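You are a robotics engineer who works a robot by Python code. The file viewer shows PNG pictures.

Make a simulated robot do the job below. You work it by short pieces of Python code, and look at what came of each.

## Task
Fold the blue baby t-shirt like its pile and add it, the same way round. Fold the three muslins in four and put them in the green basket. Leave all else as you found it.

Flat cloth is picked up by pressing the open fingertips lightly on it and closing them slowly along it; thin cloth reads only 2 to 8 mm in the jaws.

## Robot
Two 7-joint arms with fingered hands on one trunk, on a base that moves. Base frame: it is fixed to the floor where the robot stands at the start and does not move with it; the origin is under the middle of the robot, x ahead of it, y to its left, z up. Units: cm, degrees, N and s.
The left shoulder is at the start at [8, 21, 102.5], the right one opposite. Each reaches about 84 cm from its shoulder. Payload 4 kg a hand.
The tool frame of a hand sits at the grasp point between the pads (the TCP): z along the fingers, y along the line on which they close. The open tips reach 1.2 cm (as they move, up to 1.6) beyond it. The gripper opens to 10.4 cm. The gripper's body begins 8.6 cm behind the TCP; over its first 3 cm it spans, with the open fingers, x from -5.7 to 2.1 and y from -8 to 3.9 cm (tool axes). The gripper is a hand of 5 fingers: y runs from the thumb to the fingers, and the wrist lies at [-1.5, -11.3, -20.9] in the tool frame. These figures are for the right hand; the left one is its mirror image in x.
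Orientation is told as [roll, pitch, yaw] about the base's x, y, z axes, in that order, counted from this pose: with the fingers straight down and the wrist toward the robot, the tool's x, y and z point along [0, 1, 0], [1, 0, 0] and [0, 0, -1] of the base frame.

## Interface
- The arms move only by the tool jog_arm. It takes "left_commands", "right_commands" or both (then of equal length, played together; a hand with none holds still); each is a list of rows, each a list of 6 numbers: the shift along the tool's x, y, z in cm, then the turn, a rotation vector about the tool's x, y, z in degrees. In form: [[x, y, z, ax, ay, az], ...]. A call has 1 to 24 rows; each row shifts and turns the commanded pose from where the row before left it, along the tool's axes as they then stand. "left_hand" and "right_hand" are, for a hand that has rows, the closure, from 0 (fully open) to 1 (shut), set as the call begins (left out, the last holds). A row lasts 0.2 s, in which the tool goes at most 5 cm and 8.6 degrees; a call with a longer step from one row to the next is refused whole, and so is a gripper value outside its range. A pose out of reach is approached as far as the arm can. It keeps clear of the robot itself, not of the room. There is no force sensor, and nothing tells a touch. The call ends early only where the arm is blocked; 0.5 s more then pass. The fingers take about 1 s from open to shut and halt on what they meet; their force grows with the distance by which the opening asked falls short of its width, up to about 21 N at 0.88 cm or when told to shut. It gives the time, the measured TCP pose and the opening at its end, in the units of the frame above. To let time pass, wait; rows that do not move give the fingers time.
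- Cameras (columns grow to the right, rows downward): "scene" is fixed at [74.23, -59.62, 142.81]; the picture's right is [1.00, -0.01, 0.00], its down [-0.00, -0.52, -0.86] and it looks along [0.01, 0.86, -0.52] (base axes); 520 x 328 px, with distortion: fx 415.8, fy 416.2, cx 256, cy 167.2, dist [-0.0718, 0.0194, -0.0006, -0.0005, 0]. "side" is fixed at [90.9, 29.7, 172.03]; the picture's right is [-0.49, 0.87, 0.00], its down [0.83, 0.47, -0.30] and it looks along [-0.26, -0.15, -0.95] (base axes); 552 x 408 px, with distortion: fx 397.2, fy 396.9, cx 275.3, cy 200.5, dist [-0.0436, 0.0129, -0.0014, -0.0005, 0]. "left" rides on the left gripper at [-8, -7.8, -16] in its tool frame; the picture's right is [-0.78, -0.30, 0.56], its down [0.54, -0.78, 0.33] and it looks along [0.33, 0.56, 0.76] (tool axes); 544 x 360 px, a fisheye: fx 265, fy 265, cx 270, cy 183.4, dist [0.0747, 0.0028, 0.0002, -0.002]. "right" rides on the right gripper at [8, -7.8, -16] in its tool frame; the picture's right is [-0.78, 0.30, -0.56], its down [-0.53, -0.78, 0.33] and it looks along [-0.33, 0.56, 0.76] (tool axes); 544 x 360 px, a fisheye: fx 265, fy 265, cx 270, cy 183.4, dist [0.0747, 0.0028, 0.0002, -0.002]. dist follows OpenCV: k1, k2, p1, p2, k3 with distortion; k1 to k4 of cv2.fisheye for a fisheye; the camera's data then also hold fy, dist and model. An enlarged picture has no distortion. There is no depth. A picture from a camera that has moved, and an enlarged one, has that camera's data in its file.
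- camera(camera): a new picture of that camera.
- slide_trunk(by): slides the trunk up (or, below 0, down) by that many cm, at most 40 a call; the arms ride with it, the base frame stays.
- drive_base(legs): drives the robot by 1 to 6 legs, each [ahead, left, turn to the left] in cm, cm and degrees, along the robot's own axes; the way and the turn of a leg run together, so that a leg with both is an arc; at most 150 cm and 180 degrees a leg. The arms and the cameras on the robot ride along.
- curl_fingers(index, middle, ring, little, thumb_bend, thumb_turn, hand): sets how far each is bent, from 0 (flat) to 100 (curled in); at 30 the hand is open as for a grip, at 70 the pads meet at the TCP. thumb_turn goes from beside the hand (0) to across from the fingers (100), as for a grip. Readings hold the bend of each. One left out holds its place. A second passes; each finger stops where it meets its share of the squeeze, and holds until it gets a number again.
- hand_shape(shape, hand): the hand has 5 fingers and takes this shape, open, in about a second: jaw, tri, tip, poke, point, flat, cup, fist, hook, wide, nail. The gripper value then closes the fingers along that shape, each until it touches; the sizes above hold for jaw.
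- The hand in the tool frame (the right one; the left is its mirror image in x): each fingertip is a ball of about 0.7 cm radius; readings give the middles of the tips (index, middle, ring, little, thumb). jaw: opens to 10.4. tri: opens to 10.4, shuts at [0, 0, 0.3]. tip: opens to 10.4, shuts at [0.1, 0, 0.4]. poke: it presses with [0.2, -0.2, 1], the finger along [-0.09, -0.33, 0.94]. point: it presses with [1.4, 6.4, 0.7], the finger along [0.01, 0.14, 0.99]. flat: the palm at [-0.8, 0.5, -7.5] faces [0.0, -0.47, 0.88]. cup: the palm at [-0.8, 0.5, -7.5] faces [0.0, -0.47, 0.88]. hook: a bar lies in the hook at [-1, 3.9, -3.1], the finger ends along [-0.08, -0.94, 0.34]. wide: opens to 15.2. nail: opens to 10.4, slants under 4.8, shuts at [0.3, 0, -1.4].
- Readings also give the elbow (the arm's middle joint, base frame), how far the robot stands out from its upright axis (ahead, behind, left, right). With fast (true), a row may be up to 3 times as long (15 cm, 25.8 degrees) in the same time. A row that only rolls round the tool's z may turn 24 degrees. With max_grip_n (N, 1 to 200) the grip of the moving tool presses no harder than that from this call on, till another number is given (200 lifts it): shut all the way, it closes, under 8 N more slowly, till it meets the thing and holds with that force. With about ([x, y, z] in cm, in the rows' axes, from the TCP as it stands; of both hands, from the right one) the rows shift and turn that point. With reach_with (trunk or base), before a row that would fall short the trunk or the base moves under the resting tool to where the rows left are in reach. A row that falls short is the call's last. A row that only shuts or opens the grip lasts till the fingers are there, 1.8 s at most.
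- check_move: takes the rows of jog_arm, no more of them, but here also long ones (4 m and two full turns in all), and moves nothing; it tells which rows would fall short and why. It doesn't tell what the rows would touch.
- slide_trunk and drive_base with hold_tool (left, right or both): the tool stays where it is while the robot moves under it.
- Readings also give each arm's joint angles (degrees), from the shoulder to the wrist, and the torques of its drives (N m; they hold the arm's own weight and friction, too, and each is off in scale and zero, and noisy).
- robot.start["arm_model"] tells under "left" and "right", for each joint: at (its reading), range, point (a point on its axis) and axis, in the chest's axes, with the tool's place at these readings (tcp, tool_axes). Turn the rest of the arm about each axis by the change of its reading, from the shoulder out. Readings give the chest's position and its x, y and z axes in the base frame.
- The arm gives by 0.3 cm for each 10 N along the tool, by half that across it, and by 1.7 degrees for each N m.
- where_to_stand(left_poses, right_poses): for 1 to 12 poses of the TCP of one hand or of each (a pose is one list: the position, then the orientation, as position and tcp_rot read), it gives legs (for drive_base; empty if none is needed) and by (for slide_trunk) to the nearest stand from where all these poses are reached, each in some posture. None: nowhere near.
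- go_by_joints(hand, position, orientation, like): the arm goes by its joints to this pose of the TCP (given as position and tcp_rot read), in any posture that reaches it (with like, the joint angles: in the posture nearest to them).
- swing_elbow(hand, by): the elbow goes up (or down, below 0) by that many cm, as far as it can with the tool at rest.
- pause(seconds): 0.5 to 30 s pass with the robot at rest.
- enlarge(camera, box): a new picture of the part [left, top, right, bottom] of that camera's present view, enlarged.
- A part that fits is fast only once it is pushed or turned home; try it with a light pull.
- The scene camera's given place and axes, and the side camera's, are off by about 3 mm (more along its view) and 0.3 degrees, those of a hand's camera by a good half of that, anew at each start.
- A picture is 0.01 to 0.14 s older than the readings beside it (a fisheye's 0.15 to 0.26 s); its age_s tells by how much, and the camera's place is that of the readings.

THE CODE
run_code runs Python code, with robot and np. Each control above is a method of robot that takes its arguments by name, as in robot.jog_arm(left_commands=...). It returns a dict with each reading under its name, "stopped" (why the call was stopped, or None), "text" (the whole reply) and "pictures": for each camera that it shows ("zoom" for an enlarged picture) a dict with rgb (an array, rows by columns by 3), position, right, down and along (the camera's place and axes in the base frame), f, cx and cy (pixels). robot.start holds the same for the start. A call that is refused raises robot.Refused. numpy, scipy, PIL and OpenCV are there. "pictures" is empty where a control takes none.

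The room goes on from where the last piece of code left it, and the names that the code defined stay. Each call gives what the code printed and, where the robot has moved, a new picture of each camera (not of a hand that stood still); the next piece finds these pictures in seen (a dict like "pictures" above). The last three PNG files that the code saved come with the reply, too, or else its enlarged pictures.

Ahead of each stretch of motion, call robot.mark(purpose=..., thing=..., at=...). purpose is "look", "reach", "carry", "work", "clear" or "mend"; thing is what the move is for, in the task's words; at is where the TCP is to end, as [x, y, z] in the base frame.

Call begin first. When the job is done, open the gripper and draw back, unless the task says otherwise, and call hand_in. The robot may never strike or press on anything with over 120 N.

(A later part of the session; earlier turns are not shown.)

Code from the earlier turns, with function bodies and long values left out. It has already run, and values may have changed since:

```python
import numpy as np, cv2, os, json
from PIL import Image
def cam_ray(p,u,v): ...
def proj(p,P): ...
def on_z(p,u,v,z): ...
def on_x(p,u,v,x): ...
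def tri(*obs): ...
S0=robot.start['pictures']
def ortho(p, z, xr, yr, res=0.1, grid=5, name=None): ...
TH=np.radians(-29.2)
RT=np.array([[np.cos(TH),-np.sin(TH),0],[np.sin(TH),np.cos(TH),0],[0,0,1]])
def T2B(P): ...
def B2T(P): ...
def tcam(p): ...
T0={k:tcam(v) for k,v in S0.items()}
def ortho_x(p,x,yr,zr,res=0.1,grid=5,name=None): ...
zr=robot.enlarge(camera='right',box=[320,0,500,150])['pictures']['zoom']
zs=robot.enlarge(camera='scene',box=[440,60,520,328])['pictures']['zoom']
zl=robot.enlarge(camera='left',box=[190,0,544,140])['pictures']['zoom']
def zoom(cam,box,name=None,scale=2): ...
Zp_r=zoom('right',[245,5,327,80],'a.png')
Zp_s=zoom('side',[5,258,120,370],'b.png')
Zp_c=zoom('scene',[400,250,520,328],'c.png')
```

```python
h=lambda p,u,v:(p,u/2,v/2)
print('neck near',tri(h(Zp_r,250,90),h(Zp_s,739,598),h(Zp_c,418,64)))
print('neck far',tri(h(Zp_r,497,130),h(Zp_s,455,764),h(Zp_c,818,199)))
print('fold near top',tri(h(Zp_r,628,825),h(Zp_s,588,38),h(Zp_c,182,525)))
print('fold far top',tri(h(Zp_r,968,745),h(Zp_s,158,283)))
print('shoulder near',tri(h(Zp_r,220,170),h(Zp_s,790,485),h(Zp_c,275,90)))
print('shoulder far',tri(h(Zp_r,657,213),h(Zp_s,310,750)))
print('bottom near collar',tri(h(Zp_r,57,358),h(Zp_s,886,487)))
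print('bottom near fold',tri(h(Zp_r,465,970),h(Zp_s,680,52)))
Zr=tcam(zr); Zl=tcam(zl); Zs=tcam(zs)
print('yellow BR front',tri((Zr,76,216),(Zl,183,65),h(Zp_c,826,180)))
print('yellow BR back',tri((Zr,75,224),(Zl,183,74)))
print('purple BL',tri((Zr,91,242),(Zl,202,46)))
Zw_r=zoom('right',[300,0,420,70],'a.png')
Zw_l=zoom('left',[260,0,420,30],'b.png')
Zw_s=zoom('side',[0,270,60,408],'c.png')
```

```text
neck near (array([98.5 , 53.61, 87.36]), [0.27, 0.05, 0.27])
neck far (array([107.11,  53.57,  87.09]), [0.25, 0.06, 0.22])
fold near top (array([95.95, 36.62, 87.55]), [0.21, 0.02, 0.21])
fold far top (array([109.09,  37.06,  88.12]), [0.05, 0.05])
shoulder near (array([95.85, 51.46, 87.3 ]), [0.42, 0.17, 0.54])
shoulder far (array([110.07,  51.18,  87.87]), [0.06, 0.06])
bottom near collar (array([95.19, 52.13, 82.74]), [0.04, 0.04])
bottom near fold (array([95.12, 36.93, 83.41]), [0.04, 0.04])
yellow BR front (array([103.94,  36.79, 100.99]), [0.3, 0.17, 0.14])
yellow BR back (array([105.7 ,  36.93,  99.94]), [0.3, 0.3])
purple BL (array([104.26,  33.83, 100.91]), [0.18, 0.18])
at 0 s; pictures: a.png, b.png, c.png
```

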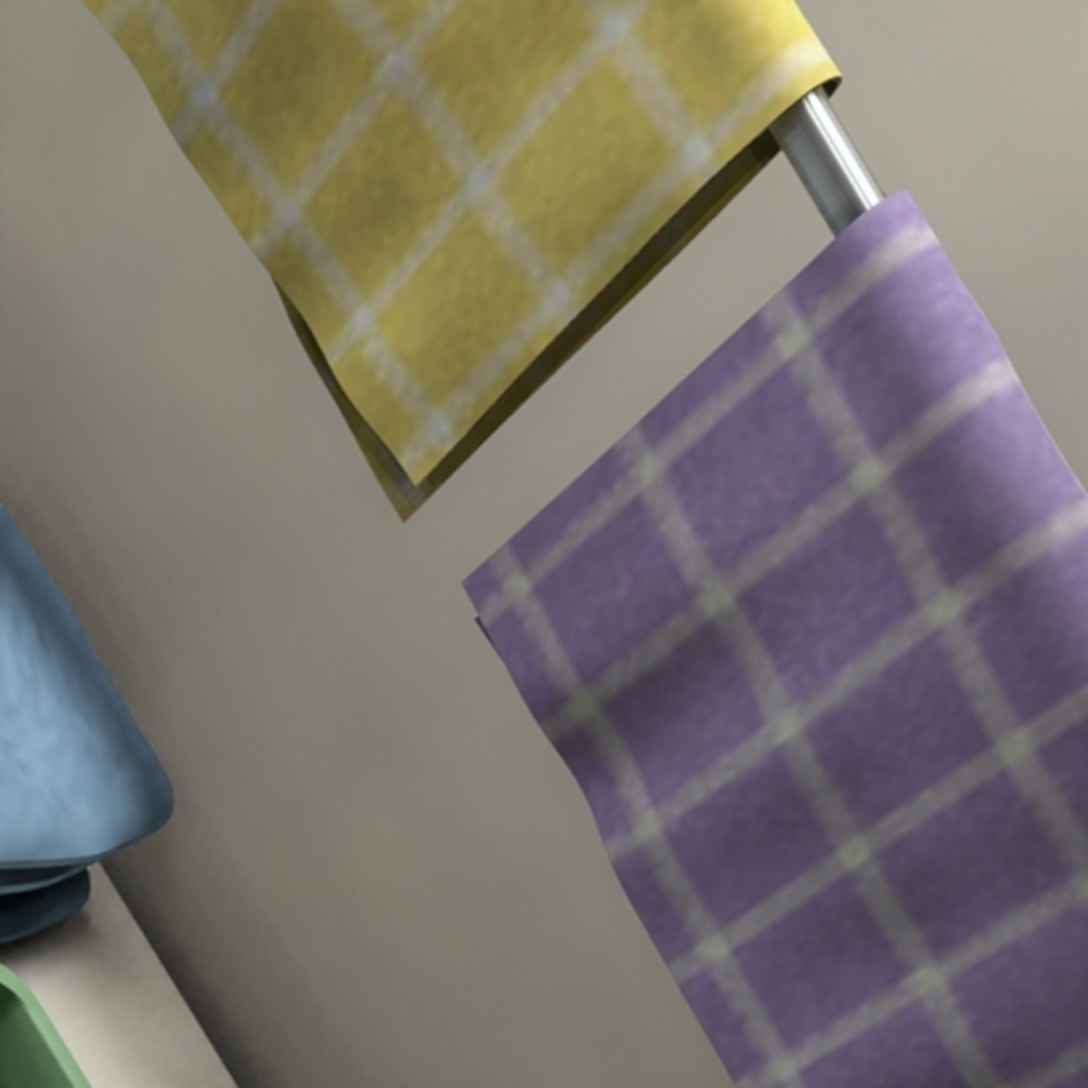

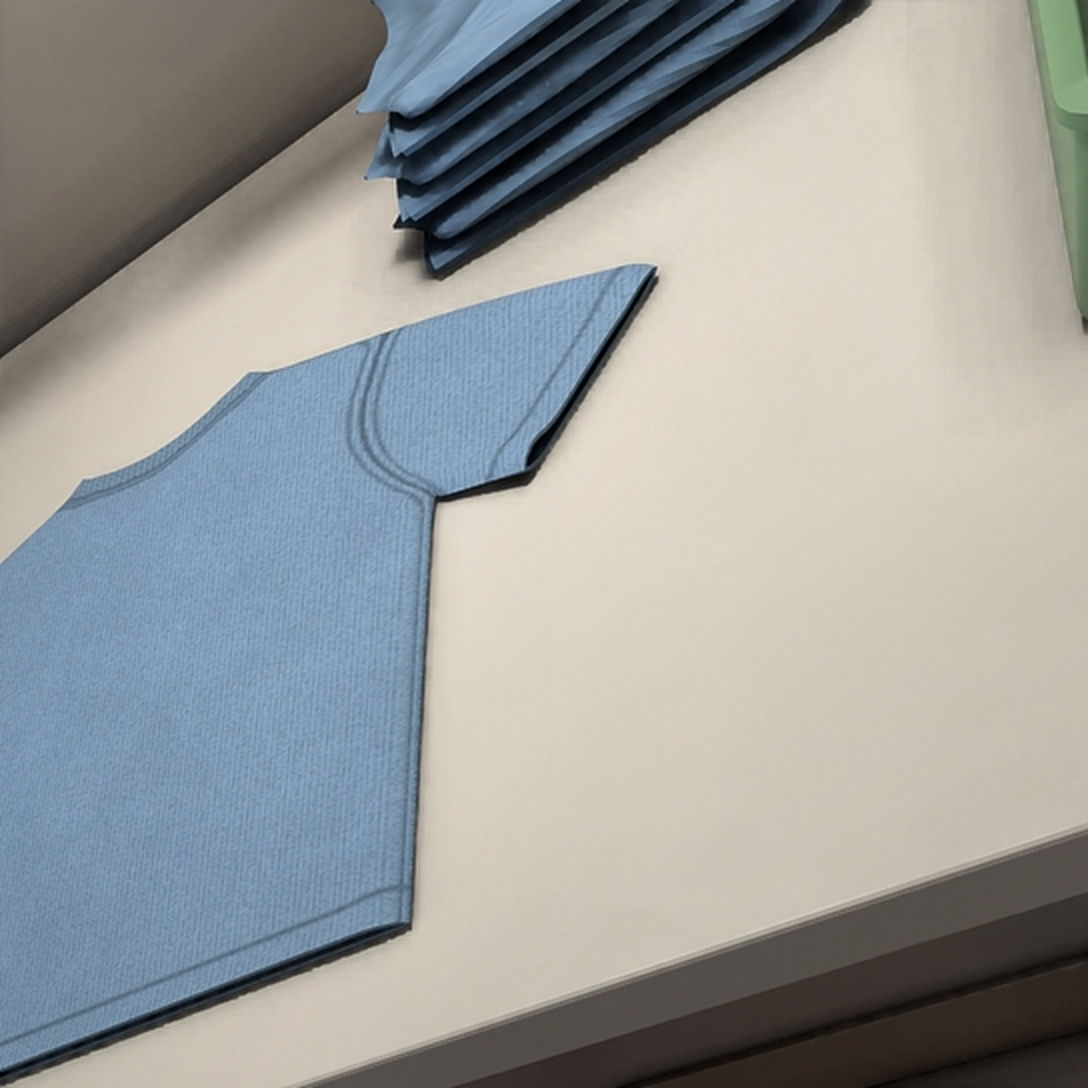

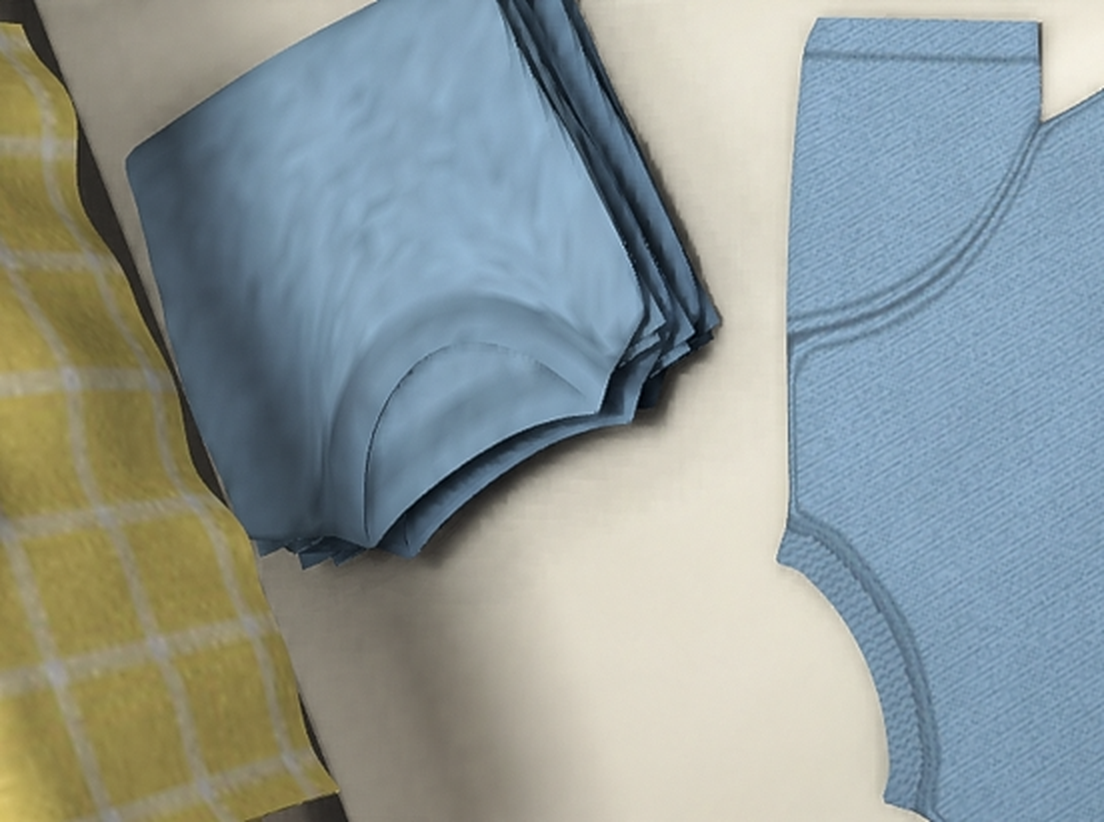

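```python
ortho(T0['side'],2,(-70,90),(-50,150),0.2,grid=10,name='a.png')
Zc1=zoom('side',[150,65,200,105]); 
Zc2=zoom('scene',[295,130,345,185],'b.png')
Zc3=zoom('left',[165,60,265,150],'c.png')
```

```text
at 0 s; pictures: a.png, b.png, c.png
```

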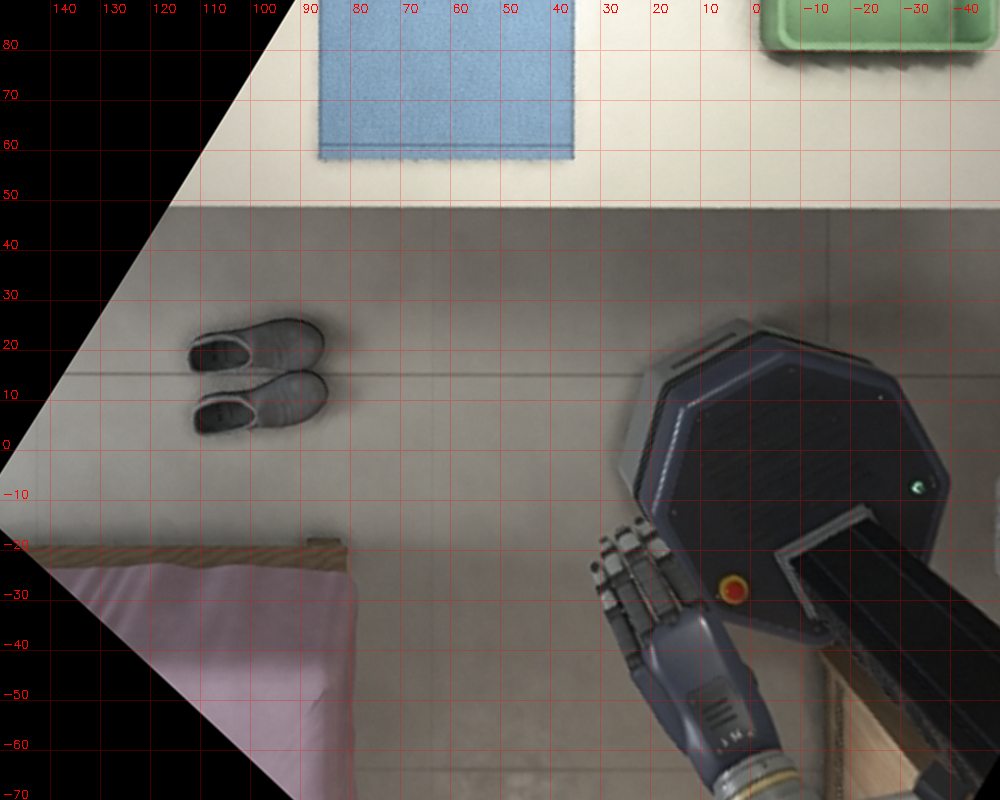

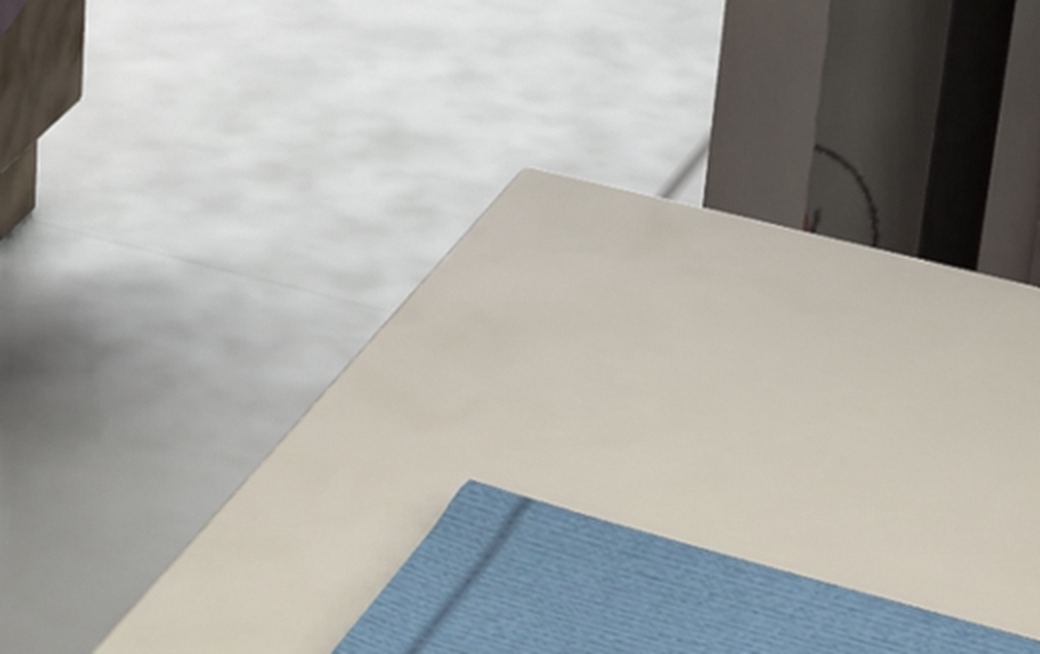

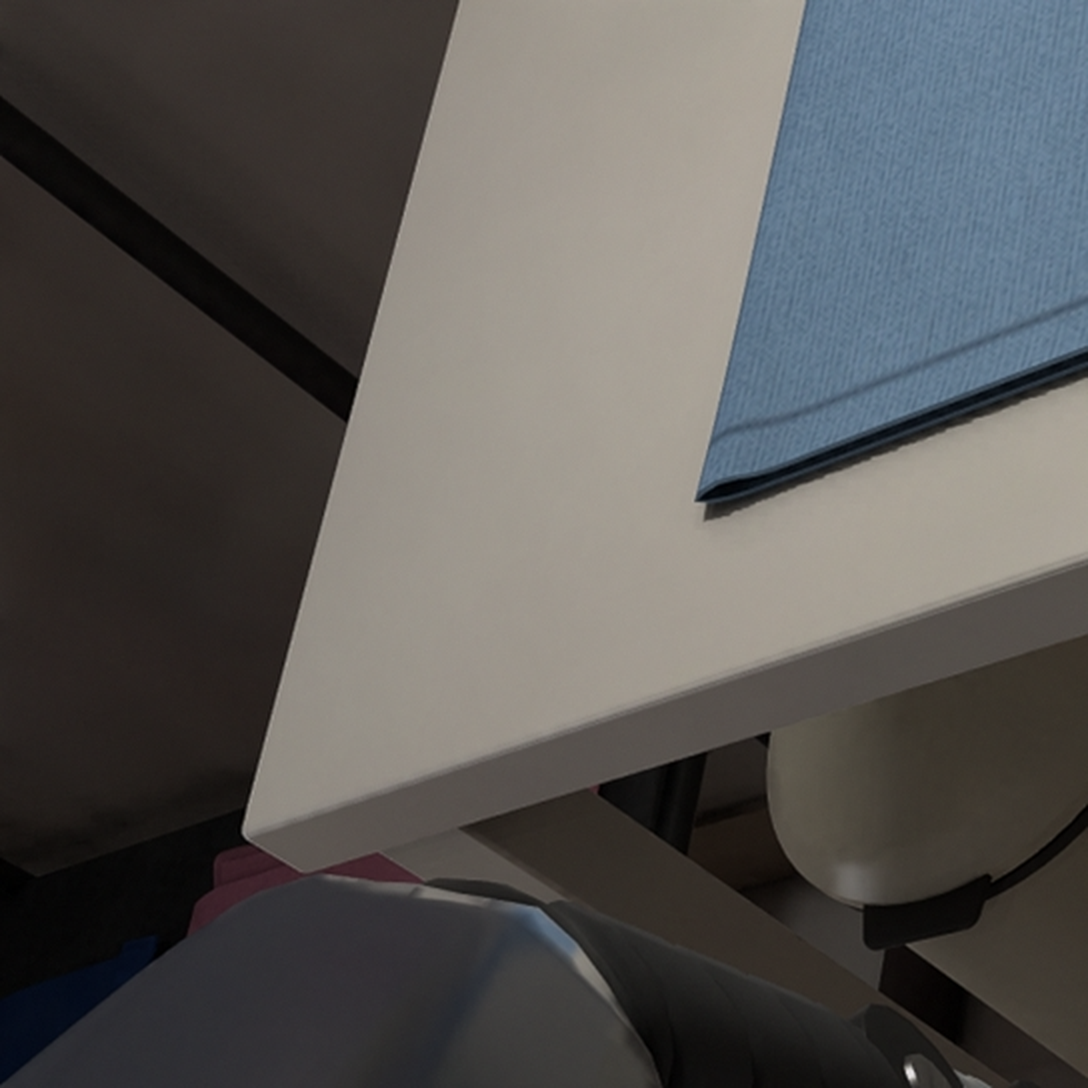

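```python
from scipy.spatial.transform import Rotation as Rot, Slerp
from scipy.optimize import least_squares
print('corner',tri(h(Zc2,526,167),h(Zc3,243,832)))
print('hemL',tri(h(Zc2,470,480),h(Zc3,696,499),(T0['side'],310.5,352.5)))
print('corner R',tri((T0['side'],173.3,81.8),(T0['right'],229,297)))
AM=robot.start['arm_model']
R0=np.array([[0,1,0],[1,0,0],[0,0,-1.]]).T
def rpy2R(r): return Rot.from_euler('xyz',r,degrees=True).as_matrix()@R0
def R2rpy(R): return Rot.from_matrix(R@R0.T).as_euler('xyz',degrees=True)
def rodr(a,t):
    K=np.array([[0,-a[2],a[1]],[a[2],0,-a[0]],[-a[1],a[0],0]]); return np.eye(3)+np.sin(t)*K+(1-np.cos(t))*K@K
AMn={s:{k:np.array(v,float) for k,v in AM[s].items()} for s in AM}
for s_ in AMn: AMn[s_]['axis']/=np.linalg.norm(AMn[s_]['axis'],axis=1)[:,None]
def fk(side,q):
    m=AMn[side]; R=np.eye(3); t=np.zeros(3); pts=[];axs=[]
    for i in range(7):
        p=m['point'][i]; pts.append(R@p+t); axs.append(R@m['axis'][i])
        Ri=rodr(m['axis'][i],np.radians(q[i]-m['at'][i])); t=t+R@(p-Ri@p); R=R@Ri
    return R@m['tcp']+t, R@m['tool_axes'].T, np.array(pts), np.array(axs)
def ik(side,P,R,q0,iters=80,pull=0.15):
    m=AMn[side]; lo,hi=m['range'][:,0],m['range'][:,1]; mid=(lo+hi)/2; half=(hi-lo)/2
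    q=np.clip(np.array(q0,float),lo,hi)
    for it in range(iters):
        p,r,pts,axs=fk(side,q)
        e=np.r_[P-p,30*Rot.from_matrix(R@r.T).as_rotvec()]
        J=np.r_[np.cross(axs,p-pts).T,30*axs.T]
        Ji=J.T@np.linalg.inv(J@J.T+1.0*np.eye(6))
        g=-((q-mid)/half)**7*(pull if it<iters-12 else 0)
        dq=Ji@e+(np.eye(7)-Ji@J)@g
        n=np.abs(dq).max()
        if n>0.3: dq*=0.3/n
        q=np.clip(q+np.degrees(dq),lo,hi)
    p,r,pts,axs=fk(side,q)
    return q,np.linalg.norm(P-p),np.degrees(np.linalg.norm(Rot.from_matrix(R@r.T).as_rotvec())),np.minimum(q-lo,hi-q).min(),pts
def test(side,P,R,stand,q0=None):
    # stand=(a,b,heading,chest z) in table frame
    Rz=rodr([0,0,1],np.radians(stand[2])); o=np.array([stand[0],stand[1],stand[3]])
    q,ep,er,mg,pts=ik(side,Rz.T@(np.array(P)-o),Rz.T@R,AMn[side]['at'] if q0 is None else q0)
    return q,ep,er,mg,pts@Rz.T+o
for s_ in ['left','right']:
    m=AMn[s_]; print(s_,np.linalg.norm(np.diff(m['point'],axis=0),axis=1))
def Ryt(yaw,tilt=0,roll=0):
    # tilt>0: finger tips swing toward tool +y (away from the wrist); then yaw about vertical
    return rodr([0,0,1],np.radians(yaw))@rodr([1,0,0],np.radians(roll))@rodr([0,1,0],np.radians(-tilt))@R0
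np.set_printoptions(precision=1,suppress=True,linewidth=160)
for cz in [105,115,125,135]:
    st=(32,53,0,cz); print('chest',cz)
    for side,P,yaw in [('left',(63,52,83),-90),('left',(63,64,83),-90),('right',(87,46,83),90),('right',(87,70,83),90),('left',(87,85,83),-90),('right',(63,79,83),90),('left',(94,71,83),0),('right',(94,59,83),0),('left',(62,71,83),0),('right',(62,59,83),0)]:
        q,ep,er,mg,pts=test(side,P,Ryt(yaw),st); print(side,P,yaw,q,round(ep,1),round(er,1),'margin',round(mg),'elbow',pts[3])
```

```text
corner (array([56.37, 94.56, 82.  ]), [0.01, 0.01])
hemL (array([61.33, 78.68, 82.42]), [0.23, 0.23, 0.24])
corner R (array([55.91,  5.01, 83.19]), [0.31, 0.31])
left [ 7.00003571  8.99981111 21.09379056  9.80290263 20.40128917  7.00018571]
right [ 7.00003571  9.00119992 21.09445662  9.80070406 20.40503369  7.00018571]
chest 105
left (63, 52, 83) -90 [ 34.5  65.5 -77.8 119.1  80.3 -75.3 -10.7] 0.0 0.0 margin 28 elbow [61.  90.9 92.3]
left (63, 64, 83) -90 [ 63.9  67.6 -80.7 123.6  96.2 -78.5 -33.1] 0.0 0.0 margin 23 elbow [50.1 99.6 93.4]
right (87, 46, 83) 90 [ -35.    91.3   94.9   63.6  -60.6 -103.6 -115.5] 0.0 0.0 margin 11 elbow [ 63.2  50.7 106. ]
right (87, 70, 83) 90 [-42.4  76.2  48.2  36.9 -12.1 -90.2 -71. ] 0.0 0.0 margin 25 elbow [60.  52.4 96.6]
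left (87, 85, 83) -90 [ 46.7  82.  -74.2  45.8 110.4 -96.2 -88.9] 0.0 0.0 margin 19 elbow [ 58.6  96.8 100.4]
right (63, 79, 83) 90 [-76.5  53.8  34.5  79.6  -3.1 -98.8 -43.9] 0.0 0.0 margin 16 elbow [44.1 54.8 86. ]
left (94, 71, 83) 0 [ 35.7  71.3 -69.6  81.2  44.8 -76.8  38.2] 0.0 0.0 margin 38 elbow [61.5 91.9 94.8]
right (94, 59, 83) 0 [-51.5  66.4  45.   59.8 -50.5 -74.7  10.2] 0.0 0.0 margin 40 elbow [55.4 53.8 91.7]
left (62, 71, 83) 0 [ 69.   88.  -95.7 147.   47.4 -84.6  84.6] 2.6 4.3 margin 0 elbow [ 48.6 102.6 104.3]
right (62, 59, 83) 0 [ -94.7   33.5   33.1  117.1  -55.1 -111.2   26. ] 0.0 0.0 margin 4 elbow [37.5 46.9 79.1]
chest 115
left (63, 52, 83) -90 [ 42.4  42.2 -88.3 114.4  61.6 -75.5 -25.9] 0.0 0.0 margin 33 elbow [53.3 89.  92.9]
left (63, 64, 83) -90 [ 73.   48.3 -96.5 118.6  76.9 -78.4 -46.4] 0.0 0.0 margin 28 elbow [44.5 96.1 95.3]
right (87, 46, 83) 90 [ -29.8   60.3   61.4   59.5  -13.9 -106.8 -102.2] 0.0 0.0 margin 8 elbow [61.1 46.1 99.4]
right (87, 70, 83) 90 [-40.2  67.6  46.7  31.   -6.7 -79.3 -75.2] 0.0 0.0 margin 29 elbow [ 59.6  50.6 102.4]
left (87, 85, 83) -90 [ 44.3  70.2 -70.1  40.8  99.1 -91.8 -96.6] 0.0 0.0 margin 23 elbow [ 58.5  94.8 104.3]
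right (63, 79, 83) 90 [-73.3  40.7  29.2  75.7   6.4 -85.  -43.2] 0.0 0.0 margin 30 elbow [44.1 49.7 91.2]
left (94, 71, 83) 0 [ 35.4  56.3 -69.7  77.3  31.9 -68.1  34.9] 0.0 0.0 margin 47 elbow [58.7 89.6 97.9]
right (94, 59, 83) 0 [-50.5  56.1  44.8  55.6 -46.  -64.1  15.7] 0.0 0.0 margin 51 elbow [54.  51.4 97.1]
left (62, 71, 83) 0 [  76.    69.7 -132.6  142.2    7.2  -76.8   83.6] 0.0 0.0 margin 5 elbow [ 45.3 102.  106. ]
right (62, 59, 83) 0 [ -75.3   12.     9.3  112.5  -36.4 -104.    50.3] 0.0 0.0 margin 11 elbow [40.6 36.2 85.3]
chest 125
left (63, 52, 83) -90 [ 57.8  20.8 -97.7 103.   47.9 -73.7 -47.7] 0.0 0.0 margin 41 elbow [43.9 84.2 97.1]
left (63, 64, 83) -90 [  79.7   43.1 -113.1  106.7   70.3  -65.9  -59.1] 0.0 0.0 margin 27 elbow [ 41.7  95.  103.7]
right (87, 46, 83) 90 [ -23.6   49.8   51.9   47.9   -1.1  -93.6 -102.6] 0.0 0.0 margin 21 elbow [ 59.4  42.2 104.8]
right (87, 70, 83) 90 [-32.2  65.9  45.8   8.9  -4.9 -60.8 -80.3] 0.0 0.0 margin 7 elbow [ 61.7  47.4 111.6]
left (87, 85, 83) -90 [  36.5   61.9  -61.4   25.    88.8  -86.8 -109.6] 0.0 0.0 margin 23 elbow [ 59.6  90.8 110.1]
right (63, 79, 83) 90 [-73.5  34.1  31.2  65.3  10.  -69.4 -48.5] 0.0 0.0 margin 34 elbow [43.2 47.  99.2]
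left (94, 71, 83) 0 [ 33.5  46.2 -70.3  66.9  23.8 -54.9  33.1] 0.0 0.0 margin 60 elbow [ 56.4  87.2 103.9]
right (94, 59, 83) 0 [-47.7  50.6  46.   43.4 -47.9 -50.1  23.5] 0.0 0.0 margin 41 elbow [ 53.7  49.4 105. ]
left (62, 71, 83) 0 [  78.1   61.5 -147.   125.7  -10.8  -65.9   90.8] 1.5 2.0 margin 0 elbow [ 44.3 100.7 112.3]
right (62, 59, 83) 0 [-68.    2.1   1.1 101.3 -33.6 -87.6  63.6] 0.0 0.0 margin 27 elbow [39.4 31.1 95. ]
chest 135
left (63, 52, 83) -90 [  64.1   17.6 -107.1   86.    49.2  -59.1  -60.3] 0.0 0.0 margin 40 elbow [ 42.3  83.4 106.7]
left (63, 64, 83) -90 [  79.3   37.9 -121.1   89.5   71.2  -53.8  -72.2] 0.0 0.0 margin 26 elbow [ 41.7  93.1 112.1]
right (87, 46, 83) 90 [ -14.    49.3   50.2   23.6   -1.2  -74.6 -108.9] 0.0 0.0 margin 22 elbow [ 60.7  38.7 114.5]
right (87, 70, 83) 90 [-19.8  68.4  44.4   2.   -5.6 -39.9 -85.6] 19.8 23.4 margin 0 elbow [ 65.   42.5 122.7]
left (87, 85, 83) -90 [  20.1   62.8  -50.4    2.    87.4  -79.1 -132. ] 7.7 12.0 margin 0 elbow [ 63.7  84.3 120.3]
right (63, 79, 83) 90 [-73.3  34.4  39.   46.8  10.9 -52.6 -59.6] 0.0 0.0 margin 34 elbow [ 43.1  47.3 109.4]
left (94, 71, 83) 0 [ 26.6  41.5 -69.8  48.5  20.3 -38.   34.1] 0.0 0.0 margin 47 elbow [ 56.2  84.2 112.2]
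right (94, 59, 83) 0 [-37.2  52.   43.1  15.8 -64.6 -33.3  44.6] 0.0 0.0 margin 14 elbow [ 57.1  46.7 115.4]
left (62, 71, 83) 0 [  85.3   50.5 -147.   106.8  -22.4  -54.    92.6] 7.3 9.1 margin 0 elbow [ 40.7  98.1 117.3]
right (62, 59, 83) 0 [-67.3  -0.5   0.3  84.4 -35.6 -71.6  74.8] 0.0 0.0 margin 40 elbow [ 38.9  29.8 105. ]
at 0 s; pictures: none, as the robot has not moved
```

```python
keys=[('left',(86.5,46.5,83.5),-90,0),('left',(86.5,69.5,84.5),-90,35),('right',(63,53.5,83.5),90,0),('right',(63,62,84.5),90,-45),
('left',(86.5,84,83.5),-90,0),('left',(86.5,61,84.5),-90,-45),('right',(63,77,83.5),90,0),('right',(63,68.5,84.5),90,35),
('left',(94,71,83.5),-35,0),('right',(94,59.5,83.5),35,0),('left',(63,71,85),-35,30),('right',(63,59.5,85),35,30)]
for st in [(32,53,0,120),(30,53,12,120),(30,53,12,128),(26,52,15,122),(34,54,15,126)]:
    print(st)
    for side,P,yaw,t in keys:
        q,ep,er,mg,pts=test(side,P,Ryt(yaw,t),st); print('  ',side,P,yaw,t,q.round(0),round(ep,1),round(er,1),'m',round(mg),'elb',pts[3].round(0))
```

```text
(32, 53, 0, 120)
   left (86.5, 46.5, 83.5) -90 0 [  4.  60. -63.  48.  82. -66. -60.] 0.0 0.0 m 46 elb [ 65.  77. 104.]
   left (86.5, 69.5, 84.5) -90 35 [  32.   53.  -48.   30.  108.  -94. -106.] 0.0 0.0 m 21 elb [ 59.  87. 101.]
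   right (63, 53.5, 83.5) 90 0 [ -67.    6.   47.  110.   30. -100.  -61.] 0.0 0.0 m 15 elb [39. 34. 90.]
   right (63, 62, 84.5) 90 -45 [ -91.   57.   70.   72.  -59. -100.  -64.] 0.0 0.0 m 15 elb [ 37.  57. 103.]
   left (86.5, 84, 83.5) -90 0 [ 43.  65. -68.  40.  94. -89. -99.] 0.0 0.0 m 26 elb [ 58.  94. 107.]
   left (86.5, 61, 84.5) -90 -45 [  2.  74. -89.  46.  72. -86. -44.] 0.0 0.0 m 29 elb [ 69.  77. 112.]
   right (63, 77, 83.5) 90 0 [-73.  34.  30.  76.  10. -80. -46.] 0.0 0.0 m 34 elb [43. 47. 94.]
   right (63, 68.5, 84.5) 90 35 [-99.  40. 106.  93.  32. -93. -99.] 0.0 0.0 m 8 elb [35. 51. 97.]
   left (94, 71, 83.5) -35 0 [ 36.  53. -64.  64.  58. -58. -20.] 0.0 0.0 m 57 elb [ 58.  89. 101.]
   right (94, 59.5, 83.5) 35 0 [-44.  54.  50.  51. -19. -60. -32.] 0.0 0.0 m 49 elb [ 56.  49. 101.]
   left (63, 71, 85) -35 30 [ 45. -32.   4. 121.  69. -84. -88.] 0.0 0.0 m 26 elb [27. 61. 96.]
   right (63, 59.5, 85) 35 30 [-66. -22.   2. 117. -44. -40.  49.] 0.0 0.0 m 30 elb [34. 20. 93.]
(30, 53, 12, 120)
   left (86.5, 46.5, 83.5) -90 0 [-26.  72. -53.   9.  89. -67. -81.] 0.0 0.0 m 7 elb [ 61.  70. 110.]
   left (86.5, 69.5, 84.5) -90 35 [  -2.   75.  -35.    2.  103.  -99. -129.] 11.4 23.6 m 0 elb [ 61.  81. 111.]
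   right (63, 53.5, 83.5) 90 0 [ -94.   19.   99.  116.   19. -107.  -77.] 0.0 0.0 m 8 elb [37. 43. 92.]
   right (63, 62, 84.5) 90 -45 [-87.  63.  85.  80. -70. -93. -70.] 0.0 0.0 m 20 elb [ 36.  60. 106.]
   left (86.5, 84, 83.5) -90 0 [   6.   77.  -52.    2.   87.  -90. -118.] 4.2 7.8 m 0 elb [ 60.  85. 112.]
   left (86.5, 61, 84.5) -90 -45 [-32.  78. -76.   2.  68. -81. -67.] 0.6 1.0 m 0 elb [ 61.  67. 113.]
   right (63, 77, 83.5) 90 0 [-71.  31.  41.  84.   7. -83. -48.] 0.0 0.0 m 32 elb [43. 48. 94.]
   right (63, 68.5, 84.5) 90 35 [-94.  39. 113.  99.  35. -95. -99.] 0.0 0.0 m 13 elb [35. 52. 97.]
   left (94, 71, 83.5) -35 0 [ 11.  62. -61.  41.  68. -52. -29.] 0.0 0.0 m 39 elb [ 57.  87. 105.]
   right (94, 59.5, 83.5) 35 0 [-36.  51.  55.  61. -19. -64. -37.] 0.0 0.0 m 51 elb [ 56.  52. 100.]
   left (63, 71, 85) -35 30 [ 51. -25. -21. 117.  58. -82. -82.] 0.0 0.0 m 30 elb [26. 63. 94.]
   right (63, 59.5, 85) 35 30 [-64. -29.   5. 120. -51. -43.  61.] 0.0 0.0 m 27 elb [38. 18. 95.]
(30, 53, 12, 128)
   left (86.5, 46.5, 83.5) -90 0 [ -37.   74.  -47.    2.   96.  -62. -102.] 15.1 21.3 m 0 elb [ 60.  64. 118.]
   left (86.5, 69.5, 84.5) -90 35 [ -10.   74.  -39.    2.  108. -102. -147.] 22.3 45.6 m 0 elb [ 62.  77. 118.]
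   right (63, 53.5, 83.5) 90 0 [ -85.   45.  119.  104.   -5.  -97. -115.] 0.0 0.0 m 18 elb [ 38.  56. 108.]
   right (63, 62, 84.5) 90 -45 [-80.  39.  60.  71. -39. -98. -54.] 0.0 0.0 m 17 elb [ 40.  52. 104.]
   left (86.5, 84, 83.5) -90 0 [   1.   73.  -51.    2.   89.  -84. -128.] 11.9 20.0 m 0 elb [ 61.  83. 118.]
   left (86.5, 61, 84.5) -90 -45 [-39.  72. -74.   2.  70. -72. -72.] 8.5 13.1 m 0 elb [ 59.  64. 118.]
   right (63, 77, 83.5) 90 0 [-71.  26.  42.  74.  11. -69. -52.] 0.0 0.0 m 36 elb [ 42.  46. 100.]
   right (63, 68.5, 84.5) 90 35 [ -91.   36.  118.   84.   37.  -89. -112.] 0.0 0.0 m 16 elb [ 36.  52. 104.]
   left (94, 71, 83.5) -35 0 [  4.  58. -59.  26.  75. -43. -42.] 0.0 0.0 m 24 elb [ 57.  84. 112.]
   right (94, 59.5, 83.5) 35 0 [-33.  47.  56.  50. -15. -52. -38.] 0.0 0.0 m 48 elb [ 56.  50. 107.]
   left (63, 71, 85) -35 30 [ 53. -25. -19. 102.  61. -77. -97.] 0.0 0.0 m 38 elb [ 27.  62. 102.]
   right (63, 59.5, 85) 35 30 [-62. -28.   3. 105. -67. -35.  80.] 0.0 0.0 m 38 elb [ 37.  19. 103.]
(26, 52, 15, 122)
   left (86.5, 46.5, 83.5) -90 0 [-38.  80. -48.   2.  93. -68. -99.] 15.0 22.3 m 0 elb [ 56.  64. 116.]
   left (86.5, 69.5, 84.5) -90 35 [ -16.   84.  -40.    2.  105. -107. -149.] 26.8 59.0 m 0 elb [ 58.  75. 118.]
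   right (63, 53.5, 83.5) 90 0 [-62.   6.  62. 108.  31. -99. -67.] 0.0 0.0 m 16 elb [38. 36. 92.]
   right (63, 62, 84.5) 90 -45 [-77.  59.  79.  73. -64. -93. -68.] 0.0 0.0 m 22 elb [ 36.  59. 106.]
   left (86.5, 84, 83.5) -90 0 [ -10.   86.  -51.    2.   88.  -88. -134.] 22.0 39.0 m 0 elb [ 58.  78. 119.]
   left (86.5, 61, 84.5) -90 -45 [-50.  81. -73.   2.  72. -74. -85.] 21.1 34.2 m 0 elb [ 53.  59. 117.]
   right (63, 77, 83.5) 90 0 [-67.  36.  48.  77.   4. -80. -56.] 0.0 0.0 m 35 elb [40. 50. 97.]
   right (63, 68.5, 84.5) 90 35 [-85.   8.  80.  90.  63. -71. -82.] 0.0 0.0 m 22 elb [36. 37. 92.]
   left (94, 71, 83.5) -35 0 [-12.  74. -48.   2.  81. -47. -58.] 4.1 5.3 m 0 elb [ 56.  77. 113.]
   right (94, 59.5, 83.5) 35 0 [-27.  54.  54.  49. -20. -57. -37.] 0.0 0.0 m 47 elb [ 56.  51. 104.]
   left (63, 71, 85) -35 30 [ 58. -16. -36. 107.  56. -76. -80.] 0.0 0.0 m 39 elb [24. 65. 94.]
   right (63, 59.5, 85) 35 30 [-63. -26.  13. 115. -46. -38.  59.] 0.0 0.0 m 32 elb [35. 19. 96.]
(34, 54, 15, 126)
   left (86.5, 46.5, 83.5) -90 0 [-29.  65. -55.  13.  90. -61. -81.] 0.0 0.0 m 11 elb [ 62.  71. 112.]
   left (86.5, 69.5, 84.5) -90 35 [  -6.   68.  -36.    2.  104.  -97. -134.] 11.4 22.5 m 0 elb [ 63.  82. 113.]
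   right (63, 53.5, 83.5) 90 0 [ -84.   55.  131.  116.  -11.  -99. -127.] 0.0 0.0 m 16 elb [ 41.  61. 110.]
   right (63, 62, 84.5) 90 -45 [ -88.   33.   61.   84.  -35. -105.  -50.] 0.0 0.0 m 10 elb [ 42.  50. 100.]
   left (86.5, 84, 83.5) -90 0 [  10.   66.  -56.   10.   89.  -85. -114.] 0.0 0.0 m 8 elb [ 60.  89. 113.]
   left (86.5, 61, 84.5) -90 -45 [-33.  70. -78.  10.  67. -77. -60.] 0.0 0.0 m 8 elb [ 63.  69. 116.]
   right (63, 77, 83.5) 90 0 [-71.  17.  33.  86.  14. -72. -39.] 0.0 0.0 m 36 elb [46. 43. 97.]
   right (63, 68.5, 84.5) 90 35 [ -93.   47.  133.   96.   30.  -97. -120.] 0.0 0.0 m 14 elb [ 38.  57. 107.]
   left (94, 71, 83.5) -35 0 [ 10.  55. -66.  44.  66. -46. -28.] 0.0 0.0 m 42 elb [ 57.  88. 108.]
   right (94, 59.5, 83.5) 35 0 [-41.  39.  60.  69. -11. -61. -38.] 0.0 0.0 m 54 elb [ 56.  52. 102.]
   left (63, 71, 85) -35 30 [ 46. -31. -13. 109.  61. -79. -97.] 0.0 0.0 m 35 elb [ 27.  62. 101.]
   right (63, 59.5, 85) 35 30 [-63. -35.  -5. 111. -73. -46.  87.] 0.0 0.0 m 31 elb [ 43.  17. 102.]
at 0 s; pictures: none, as the robot has not moved
```

```python
def mark(purpose,thing,atT): robot.mark(purpose=purpose,thing=thing,at=[round(float(v),1) for v in T2B(atT)])
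last={}
def upd(r):
    global last
    last=r; return r
def meas(side,r=None):
    r=r or last
    return B2T(r[side+'_position']), RT.T@rpy2R(r[side+'_tcp_rot'])
def stand(r=None):
    r=r or last
    c=B2T(r['chest position']); return (c[0],c[1],r['robot x, y, heading'][2]-np.degrees(TH),c[2])
mark('reach','blue baby t-shirt',(85,39,120))
r=upd(robot.slide_trunk(by=17.5))
# arc (turn while moving off), then straight
phi=np.radians(-29.2); leg1=np.array([12.,12.])
d1=rodr([0,0,1],phi/2)[:2,:2]@leg1*np.sin(phi/2)/(phi/2)
goal=T2B((32,53,0))[:2]-np.array([0.17,0.29])
leg2=rodr([0,0,1],-phi)[:2,:2]@(goal-d1)
r=upd(robot.drive_base(legs=[[12,12,-29.2],[float(leg2[0]),float(leg2[1]),0]]))
print(r['text']); print(stand(),meas('left')[0],meas('right')[0])
```

```text
t: 6.7
left_position: [107.85, 33.52, 118.33]
left_tcp_rot: [-0.2, 0.2, -29.1]
left_finger_gap: 10.38
left_shape: jaw
left_bend: [30.0, 30.0, 30.0, 30.0, 30.0, 97.0]
left_fingertips: [[-0.54, 5.83, 0.27], [1.13, 5.85, 0.44], [2.84, 5.98, -0.01], [4.3, 5.69, -1.9], [-0.01, -5.93, 0.24]]
left_joint angles: [53.7, 84.4, -35.6, 104.6, 68.2, -115.6, 31.7]
left_joint torques: [0.44, 11.94, 4.37, 0.03, -0.45, 0.91, 0.06]
left_elbow: [97.28, 58.7, 115.62]
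right_position: [93.79, -7.96, 120.49]
right_tcp_rot: [-0.2, 0.0, -28.9]
right_finger_gap: 10.38
right_shape: jaw
right_bend: [30.0, 30.0, 30.0, 30.0, 30.0, 97.0]
right_fingertips: [[0.55, 5.76, 0.28], [-1.13, 5.86, 0.41], [-2.82, 5.89, -0.04], [-4.28, 5.6, -1.88], [-0.01, -5.95, 0.18]]
right_joint angles: [-35.1, 86.3, 33.5, 88.5, -51.9, -115.5, -26.7]
right_joint torques: [-0.42, 11.49, -2.32, 0.84, 0.2, 0.78, 0.03]
right_elbow: [80.05, 12.66, 116.47]
trunk travel left (down, up): [-57.6, 26.4]
robot x, y, heading: [53.86, 30.49, -29.1]
stands out: [61.2, 27.0, 53.7, 29.6]
chest position: [54.5, 30.67, 120.01]
chest axes: [[0.8742, -0.4856, -0.0047], [0.4856, 0.8742, -0.0037], [0.0059, 0.0009, 1.0]]
(np.float64(32.61159746541969), np.float64(53.360871532926), np.float64(0.10000000000000142), np.float64(120.01)) [ 77.8  81.9 118.3] [ 85.8  38.8 120.5]
at 7 s; pictures: scene, right, left, side
```

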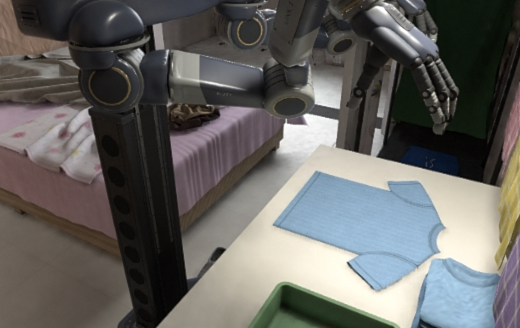

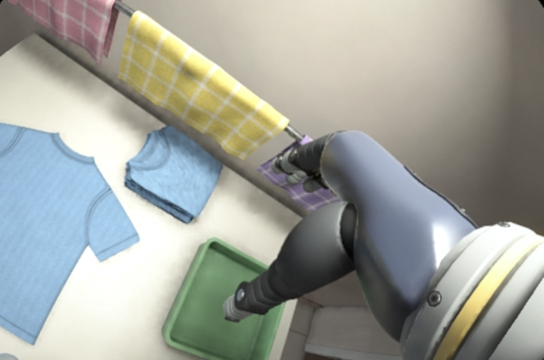

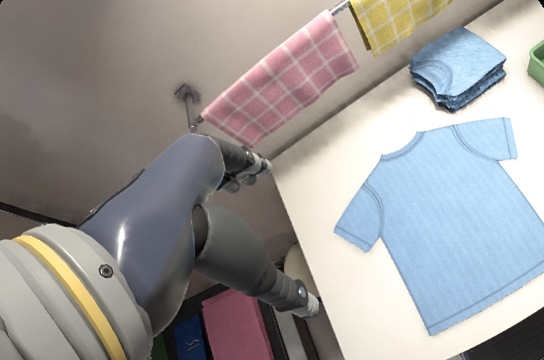

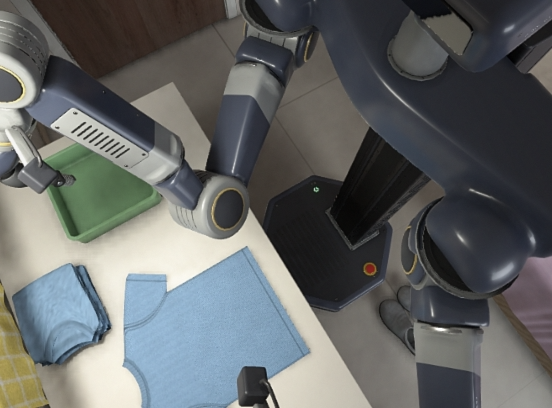

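```python
T1={k:tcam(v) for k,v in seen.items()}
ortho_x(T1['left'],104.2,(25,100),(90,120),0.07,name='a.png')
ortho_x(T1['right'],104.2,(5,80),(90,120),0.07,name='b.png')
ortho(T1['left'],82.3,(55,115),(30,98),0.08,name='c.png');
```

```text
at 7 s; pictures: a.png, b.png, c.png
```

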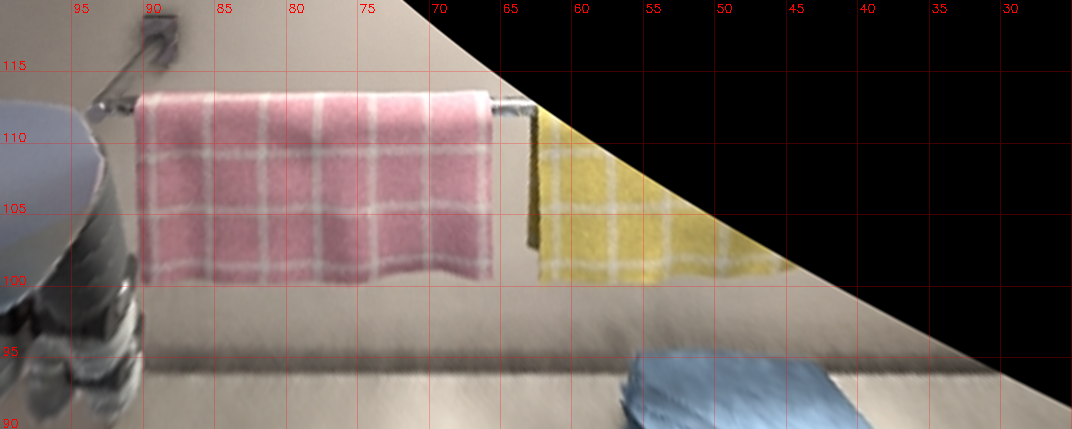

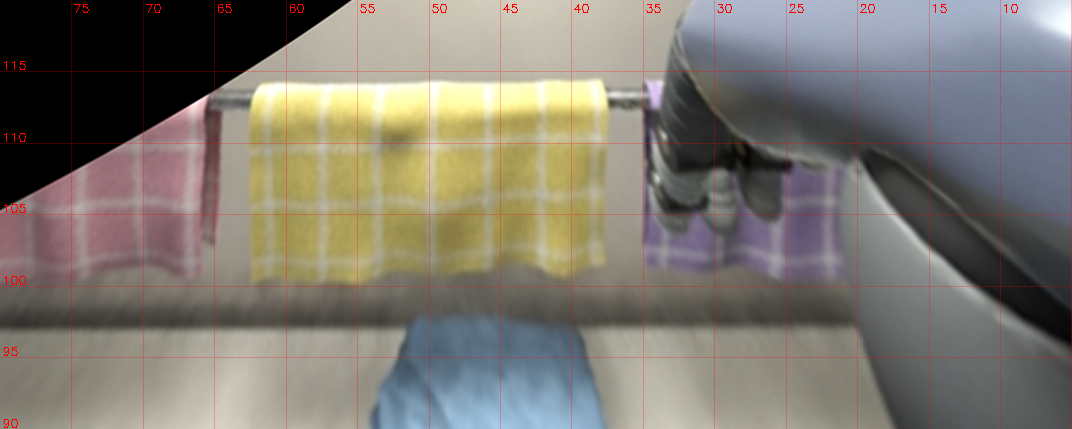

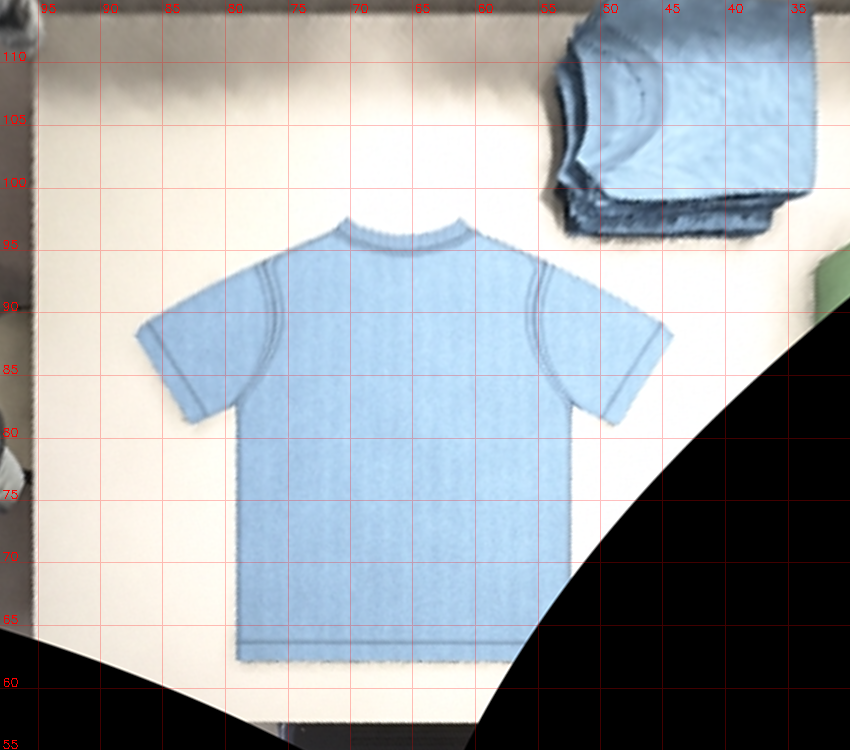

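```python
from scipy.interpolate import PchipInterpolator, CubicSpline
CMD={s:meas(s) for s in ['left','right']}
def sync(*sides):
    for s in (sides or ['left','right']): CMD[s]=meas(s)
def path(start,wps,n=None,ts=None,ease=True):
    """start pose + waypoints [(P,R)], smooth; returns n poses"""
    poses=[start]+[(np.array(p,float),r) for p,r in wps]
    P=np.array([p for p,_ in poses]); Rs=Rot.from_matrix([r for _,r in poses])
    if ts is None:
        d=[max(np.linalg.norm(P[i+1]-P[i])/5,np.degrees((Rs[i].inv()*Rs[i+1]).magnitude())/8.6,0.05) for i in range(len(P)-1)]
        ts=np.r_[0,np.cumsum(d)]
    else: ts=np.r_[0,ts].astype(float)
    ts=ts/ts[-1]
    f=PchipInterpolator(ts,P,axis=0); sl=Slerp(ts,Rs)
    u=np.arange(1,n+1)/n
    if ease: u=0.5*u+0.5*(0.5-0.5*np.cos(np.pi*u))
    u=np.clip(u,0,1)
    return [(f(t),sl(t).as_matrix()) for t in u]
def rows_of(start,poses):
    out=[];P,R=start
    for p,r in poses:
        out.append([round(float(v),4) for v in np.r_[R.T@(p-P),np.degrees(Rot.from_matrix(R.T@r).as_rotvec())]]); P,R=p,r
    return out
def steps(start,poses):
    a=np.array(rows_of(start,poses)); return round(np.linalg.norm(a[:,:3],axis=1).max(),2),round(np.linalg.norm(a[:,3:],axis=1).max(),2)
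def status(r=None):
    r=r or last
    print('t',r['t'],'stopped',r['stopped'],'stand',np.round(stand(r),1))
    for s in ['left','right']:
        P,R=meas(s,r)
        print(f' {s}: P',np.array2string(P,precision=2),'rpy',R2rpy(R),'err',np.array2string(P-CMD[s][0],precision=2),round(np.degrees(Rot.from_matrix(CMD[s][1].T@R).magnitude()),1),'gap',r[s+'_finger_gap'],'q',np.round(r[s+'_joint angles']),'elb',B2T(r[s+'_elbow']))
def tips(side,r=None):
    r=r or last; P,R=meas(side,r); return np.array(r[side+'_fingertips'])@R.T+P
def play(L=None,R=None,lh=None,rh=None,quiet=False,**kw):
    n=max(len(L or []),len(R or []))
    if L: L=L+[L[-1]]*(n-len(L))
    if R: R=R+[R[-1]]*(n-len(R))
    for s,p in (('left',L),('right',R)):
        if p:
            a,b=steps(CMD[s],p); assert a<=5.0 and b<=8.6,(s,a,b)
    for i in range(0,n,24):
        args=dict(kw)
        if L: args['left_commands']=rows_of(CMD['left'],L[i:i+24])
        if R: args['right_commands']=rows_of(CMD['right'],R[i:i+24])
        if i==0:
            if lh is not None: args['left_hand']=lh
            if rh is not None: args['right_hand']=rh
        r=upd(robot.jog_arm(**args))
        if L: CMD['left']=L[i:i+24][-1]
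        if R: CMD['right']=R[i:i+24][-1]
        if r['stopped']:
            print('STOPPED:',r['stopped']); status(); raise RuntimeError('stopped')
    if not quiet: status()
    return r
def chk(L=None,R=None):
    n=max(len(L or []),len(R or []))
    if L: L=L+[L[-1]]*(n-len(L))
    if R: R=R+[R[-1]]*(n-len(R))
    idx=np.arange(n) if n<=24 else np.unique(np.round(np.linspace(0,n-1,24)).astype(int))
    args={}
    if L: args['left_commands']=rows_of(CMD['left'],[L[i] for i in idx])
    if R: args['right_commands']=rows_of(CMD['right'],[R[i] for i in idx])
    print(robot.check_move(**args)['text'])
# coarse sphere model of a hand (right; left mirrored), tool frame
def hand_spheres(side,P,R,gap=3.5):
    g=gap/2+0.7
    S=[((0,-g,0.6),0.8),((0.6,g,0.6),0.8),((-1.1,g,0.6),0.8),((-2.8,g,0.3),0.8),((-4.2,g,-1.2),0.8),
       ((0,-g*0.6-2.3,-3.5),1.4),((0,-4.5,-7),2.0),((0.8,g*0.5+2.5,-3.5),1.4),((-1.7,g*0.5+2.5,-3.5),1.4),((-4.2,g*0.5+2.0,-4.5),1.4),
       ((0,1.5,-8.5),2.4),((-3.4,1.5,-8.5),2.4),((-1.7,-2.5,-11.5),4.2),((-1.5,-6.5,-16),4.2),((-1.5,-11.3,-20.9),4.8),((8,-7.8,-17),3.0),((4,-9.5,-19),2.0)]
    C=np.array([c for c,_ in S],float); rr=np.array([r for _,r in S])
    if side=='left': C[:,0]*=-1
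    return C@R.T+P,rr
def arm_spheres(pts):
    C=[];rr=[]
    for a,b,r,n in ((pts[1],pts[3],5.5,5),(pts[3],pts[5],5.0,6),(pts[5],pts[6],5.0,2)):
        for t in np.linspace(0,1,n): C.append(a+(b-a)*t); rr.append(r)
    return np.array(C),np.array(rr)
def boxd(C,lo,hi): 
    d=np.maximum(np.maximum(np.array(lo)-C,C-np.array(hi)),0); return np.linalg.norm(d,axis=1)
OBS={'table':((56,3.5,78),(113.5,94.6,82)),'wall':((114.3,-50,0),(130,150,250)),'rail':((104.1,5,111.8),(105.6,94,113.4)),'pile':((95.2,36.6,82),(110,53.6,87.8)),'basket':((71,10,82),(94.5,33,90))}
def sim(L=None,R=None,st=None,gap=3.5,every=2,q0=None):
    n=max(len(L or []),len(R or [])); st=st or stand()
    pl={'left':(L or [CMD['left']]),'right':(R or [CMD['right']])}
    q=dict(q0) if q0 else {s:np.array(last[s+'_joint angles']) for s in pl}
    worst={}
    def note(k,v,i):
        if k not in worst or v<worst[k][0]: worst[k]=(round(float(v),1),i)
    for i in sorted(set(list(range(0,n,every))+[n-1])):
        sp={}
        for s in pl:
            P,Rm=pl[s][min(i,len(pl[s])-1)]
            Rz=rodr([0,0,1],np.radians(st[2])); o=np.array([st[0],st[1],st[3]])
            q[s],ep,er,mg,pts=ik(s,Rz.T@(P-o),Rz.T@Rm,q[s],iters=28,pull=0.1); pts=pts@Rz.T+o
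            note(s+' reach',-(ep+er),i); note(s+' margin',mg,i); note(s+' elbowbend',q[s][3],i)
            C,rr=hand_spheres(s,P,Rm,gap); C2,r2=arm_spheres(pts)
            sp[s]=(np.r_[C,C2],np.r_[rr,r2])
            for k,(lo,hi) in OBS.items():
                a=5 if k in('table','pile') else 0
                note(s+' '+k,(boxd(sp[s][0][a:],lo,hi)-sp[s][1][a:]).min(),i)
        D=np.linalg.norm(sp['left'][0][:,None]-sp['right'][0][None],axis=2)-sp['left'][1][:,None]-sp['right'][1][None]
        note('arms',D.min(),i)
    print({k:v for k,v in worst.items() if v[0]<(25 if 'margin' in k or 'bend' in k else -0.3 if 'reach' in k else 8)}, {s:q[s].round(0) for s in q})
    return q
gL=np.array([86.3,46.9,0]); gR=np.array([63.1,54.1,0])
L=path(CMD['left'],[((84,68,106),Ryt(-50)),((gL[0],gL[1]+1.5,91),Ryt(-87)),((gL[0],gL[1],86.5),Ryt(-90))],n=18,ts=[0.5,0.87,1])
R=path(CMD['right'],[((69,42,104),Ryt(50)),((gR[0],gR[1]-1,91),Ryt(87)),((gR[0],gR[1],86.5),Ryt(90))],n=18,ts=[0.5,0.87,1])
print(steps(CMD['left'],L),steps(CMD['right'],R)); sim(L,R); chk(L,R)
ortho(T1['right'],82.3,(55,115),(10,78),0.08,name='c.png');
```

```text
(np.float64(5.34), np.float64(7.13)) (np.float64(3.77), np.float64(7.12))
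{'left margin': (15.1, 0), 'left table': (6.6, 17), 'left pile': (4.3, 17), 'right margin': (9.7, 0), 'right table': (6.6, 17), 'arms': (1.8, 16)} {'left': array([  8.,  66., -74.,  54.,  91., -64., -54.]), 'right': array([ -80.,   84.,  117.,  114.,  -45.,  -94., -134.])}
every row is in reach
left fingertips at the last pose, as now bent (base frame): [[94.6, -5.9, 86.2], [96.0, -6.8, 86.1], [97.4, -7.7, 86.5], [98.9, -8.2, 88.4], [100.8, 4.0, 86.4]]
right fingertips at the last pose, as now bent (base frame): [[83.4, 21.8, 86.3], [84.9, 21.0, 86.2], [86.4, 20.2, 86.6], [87.6, 19.3, 88.5], [78.2, 11.3, 86.4]]
at 7 s; pictures: scene, side, c.png
```

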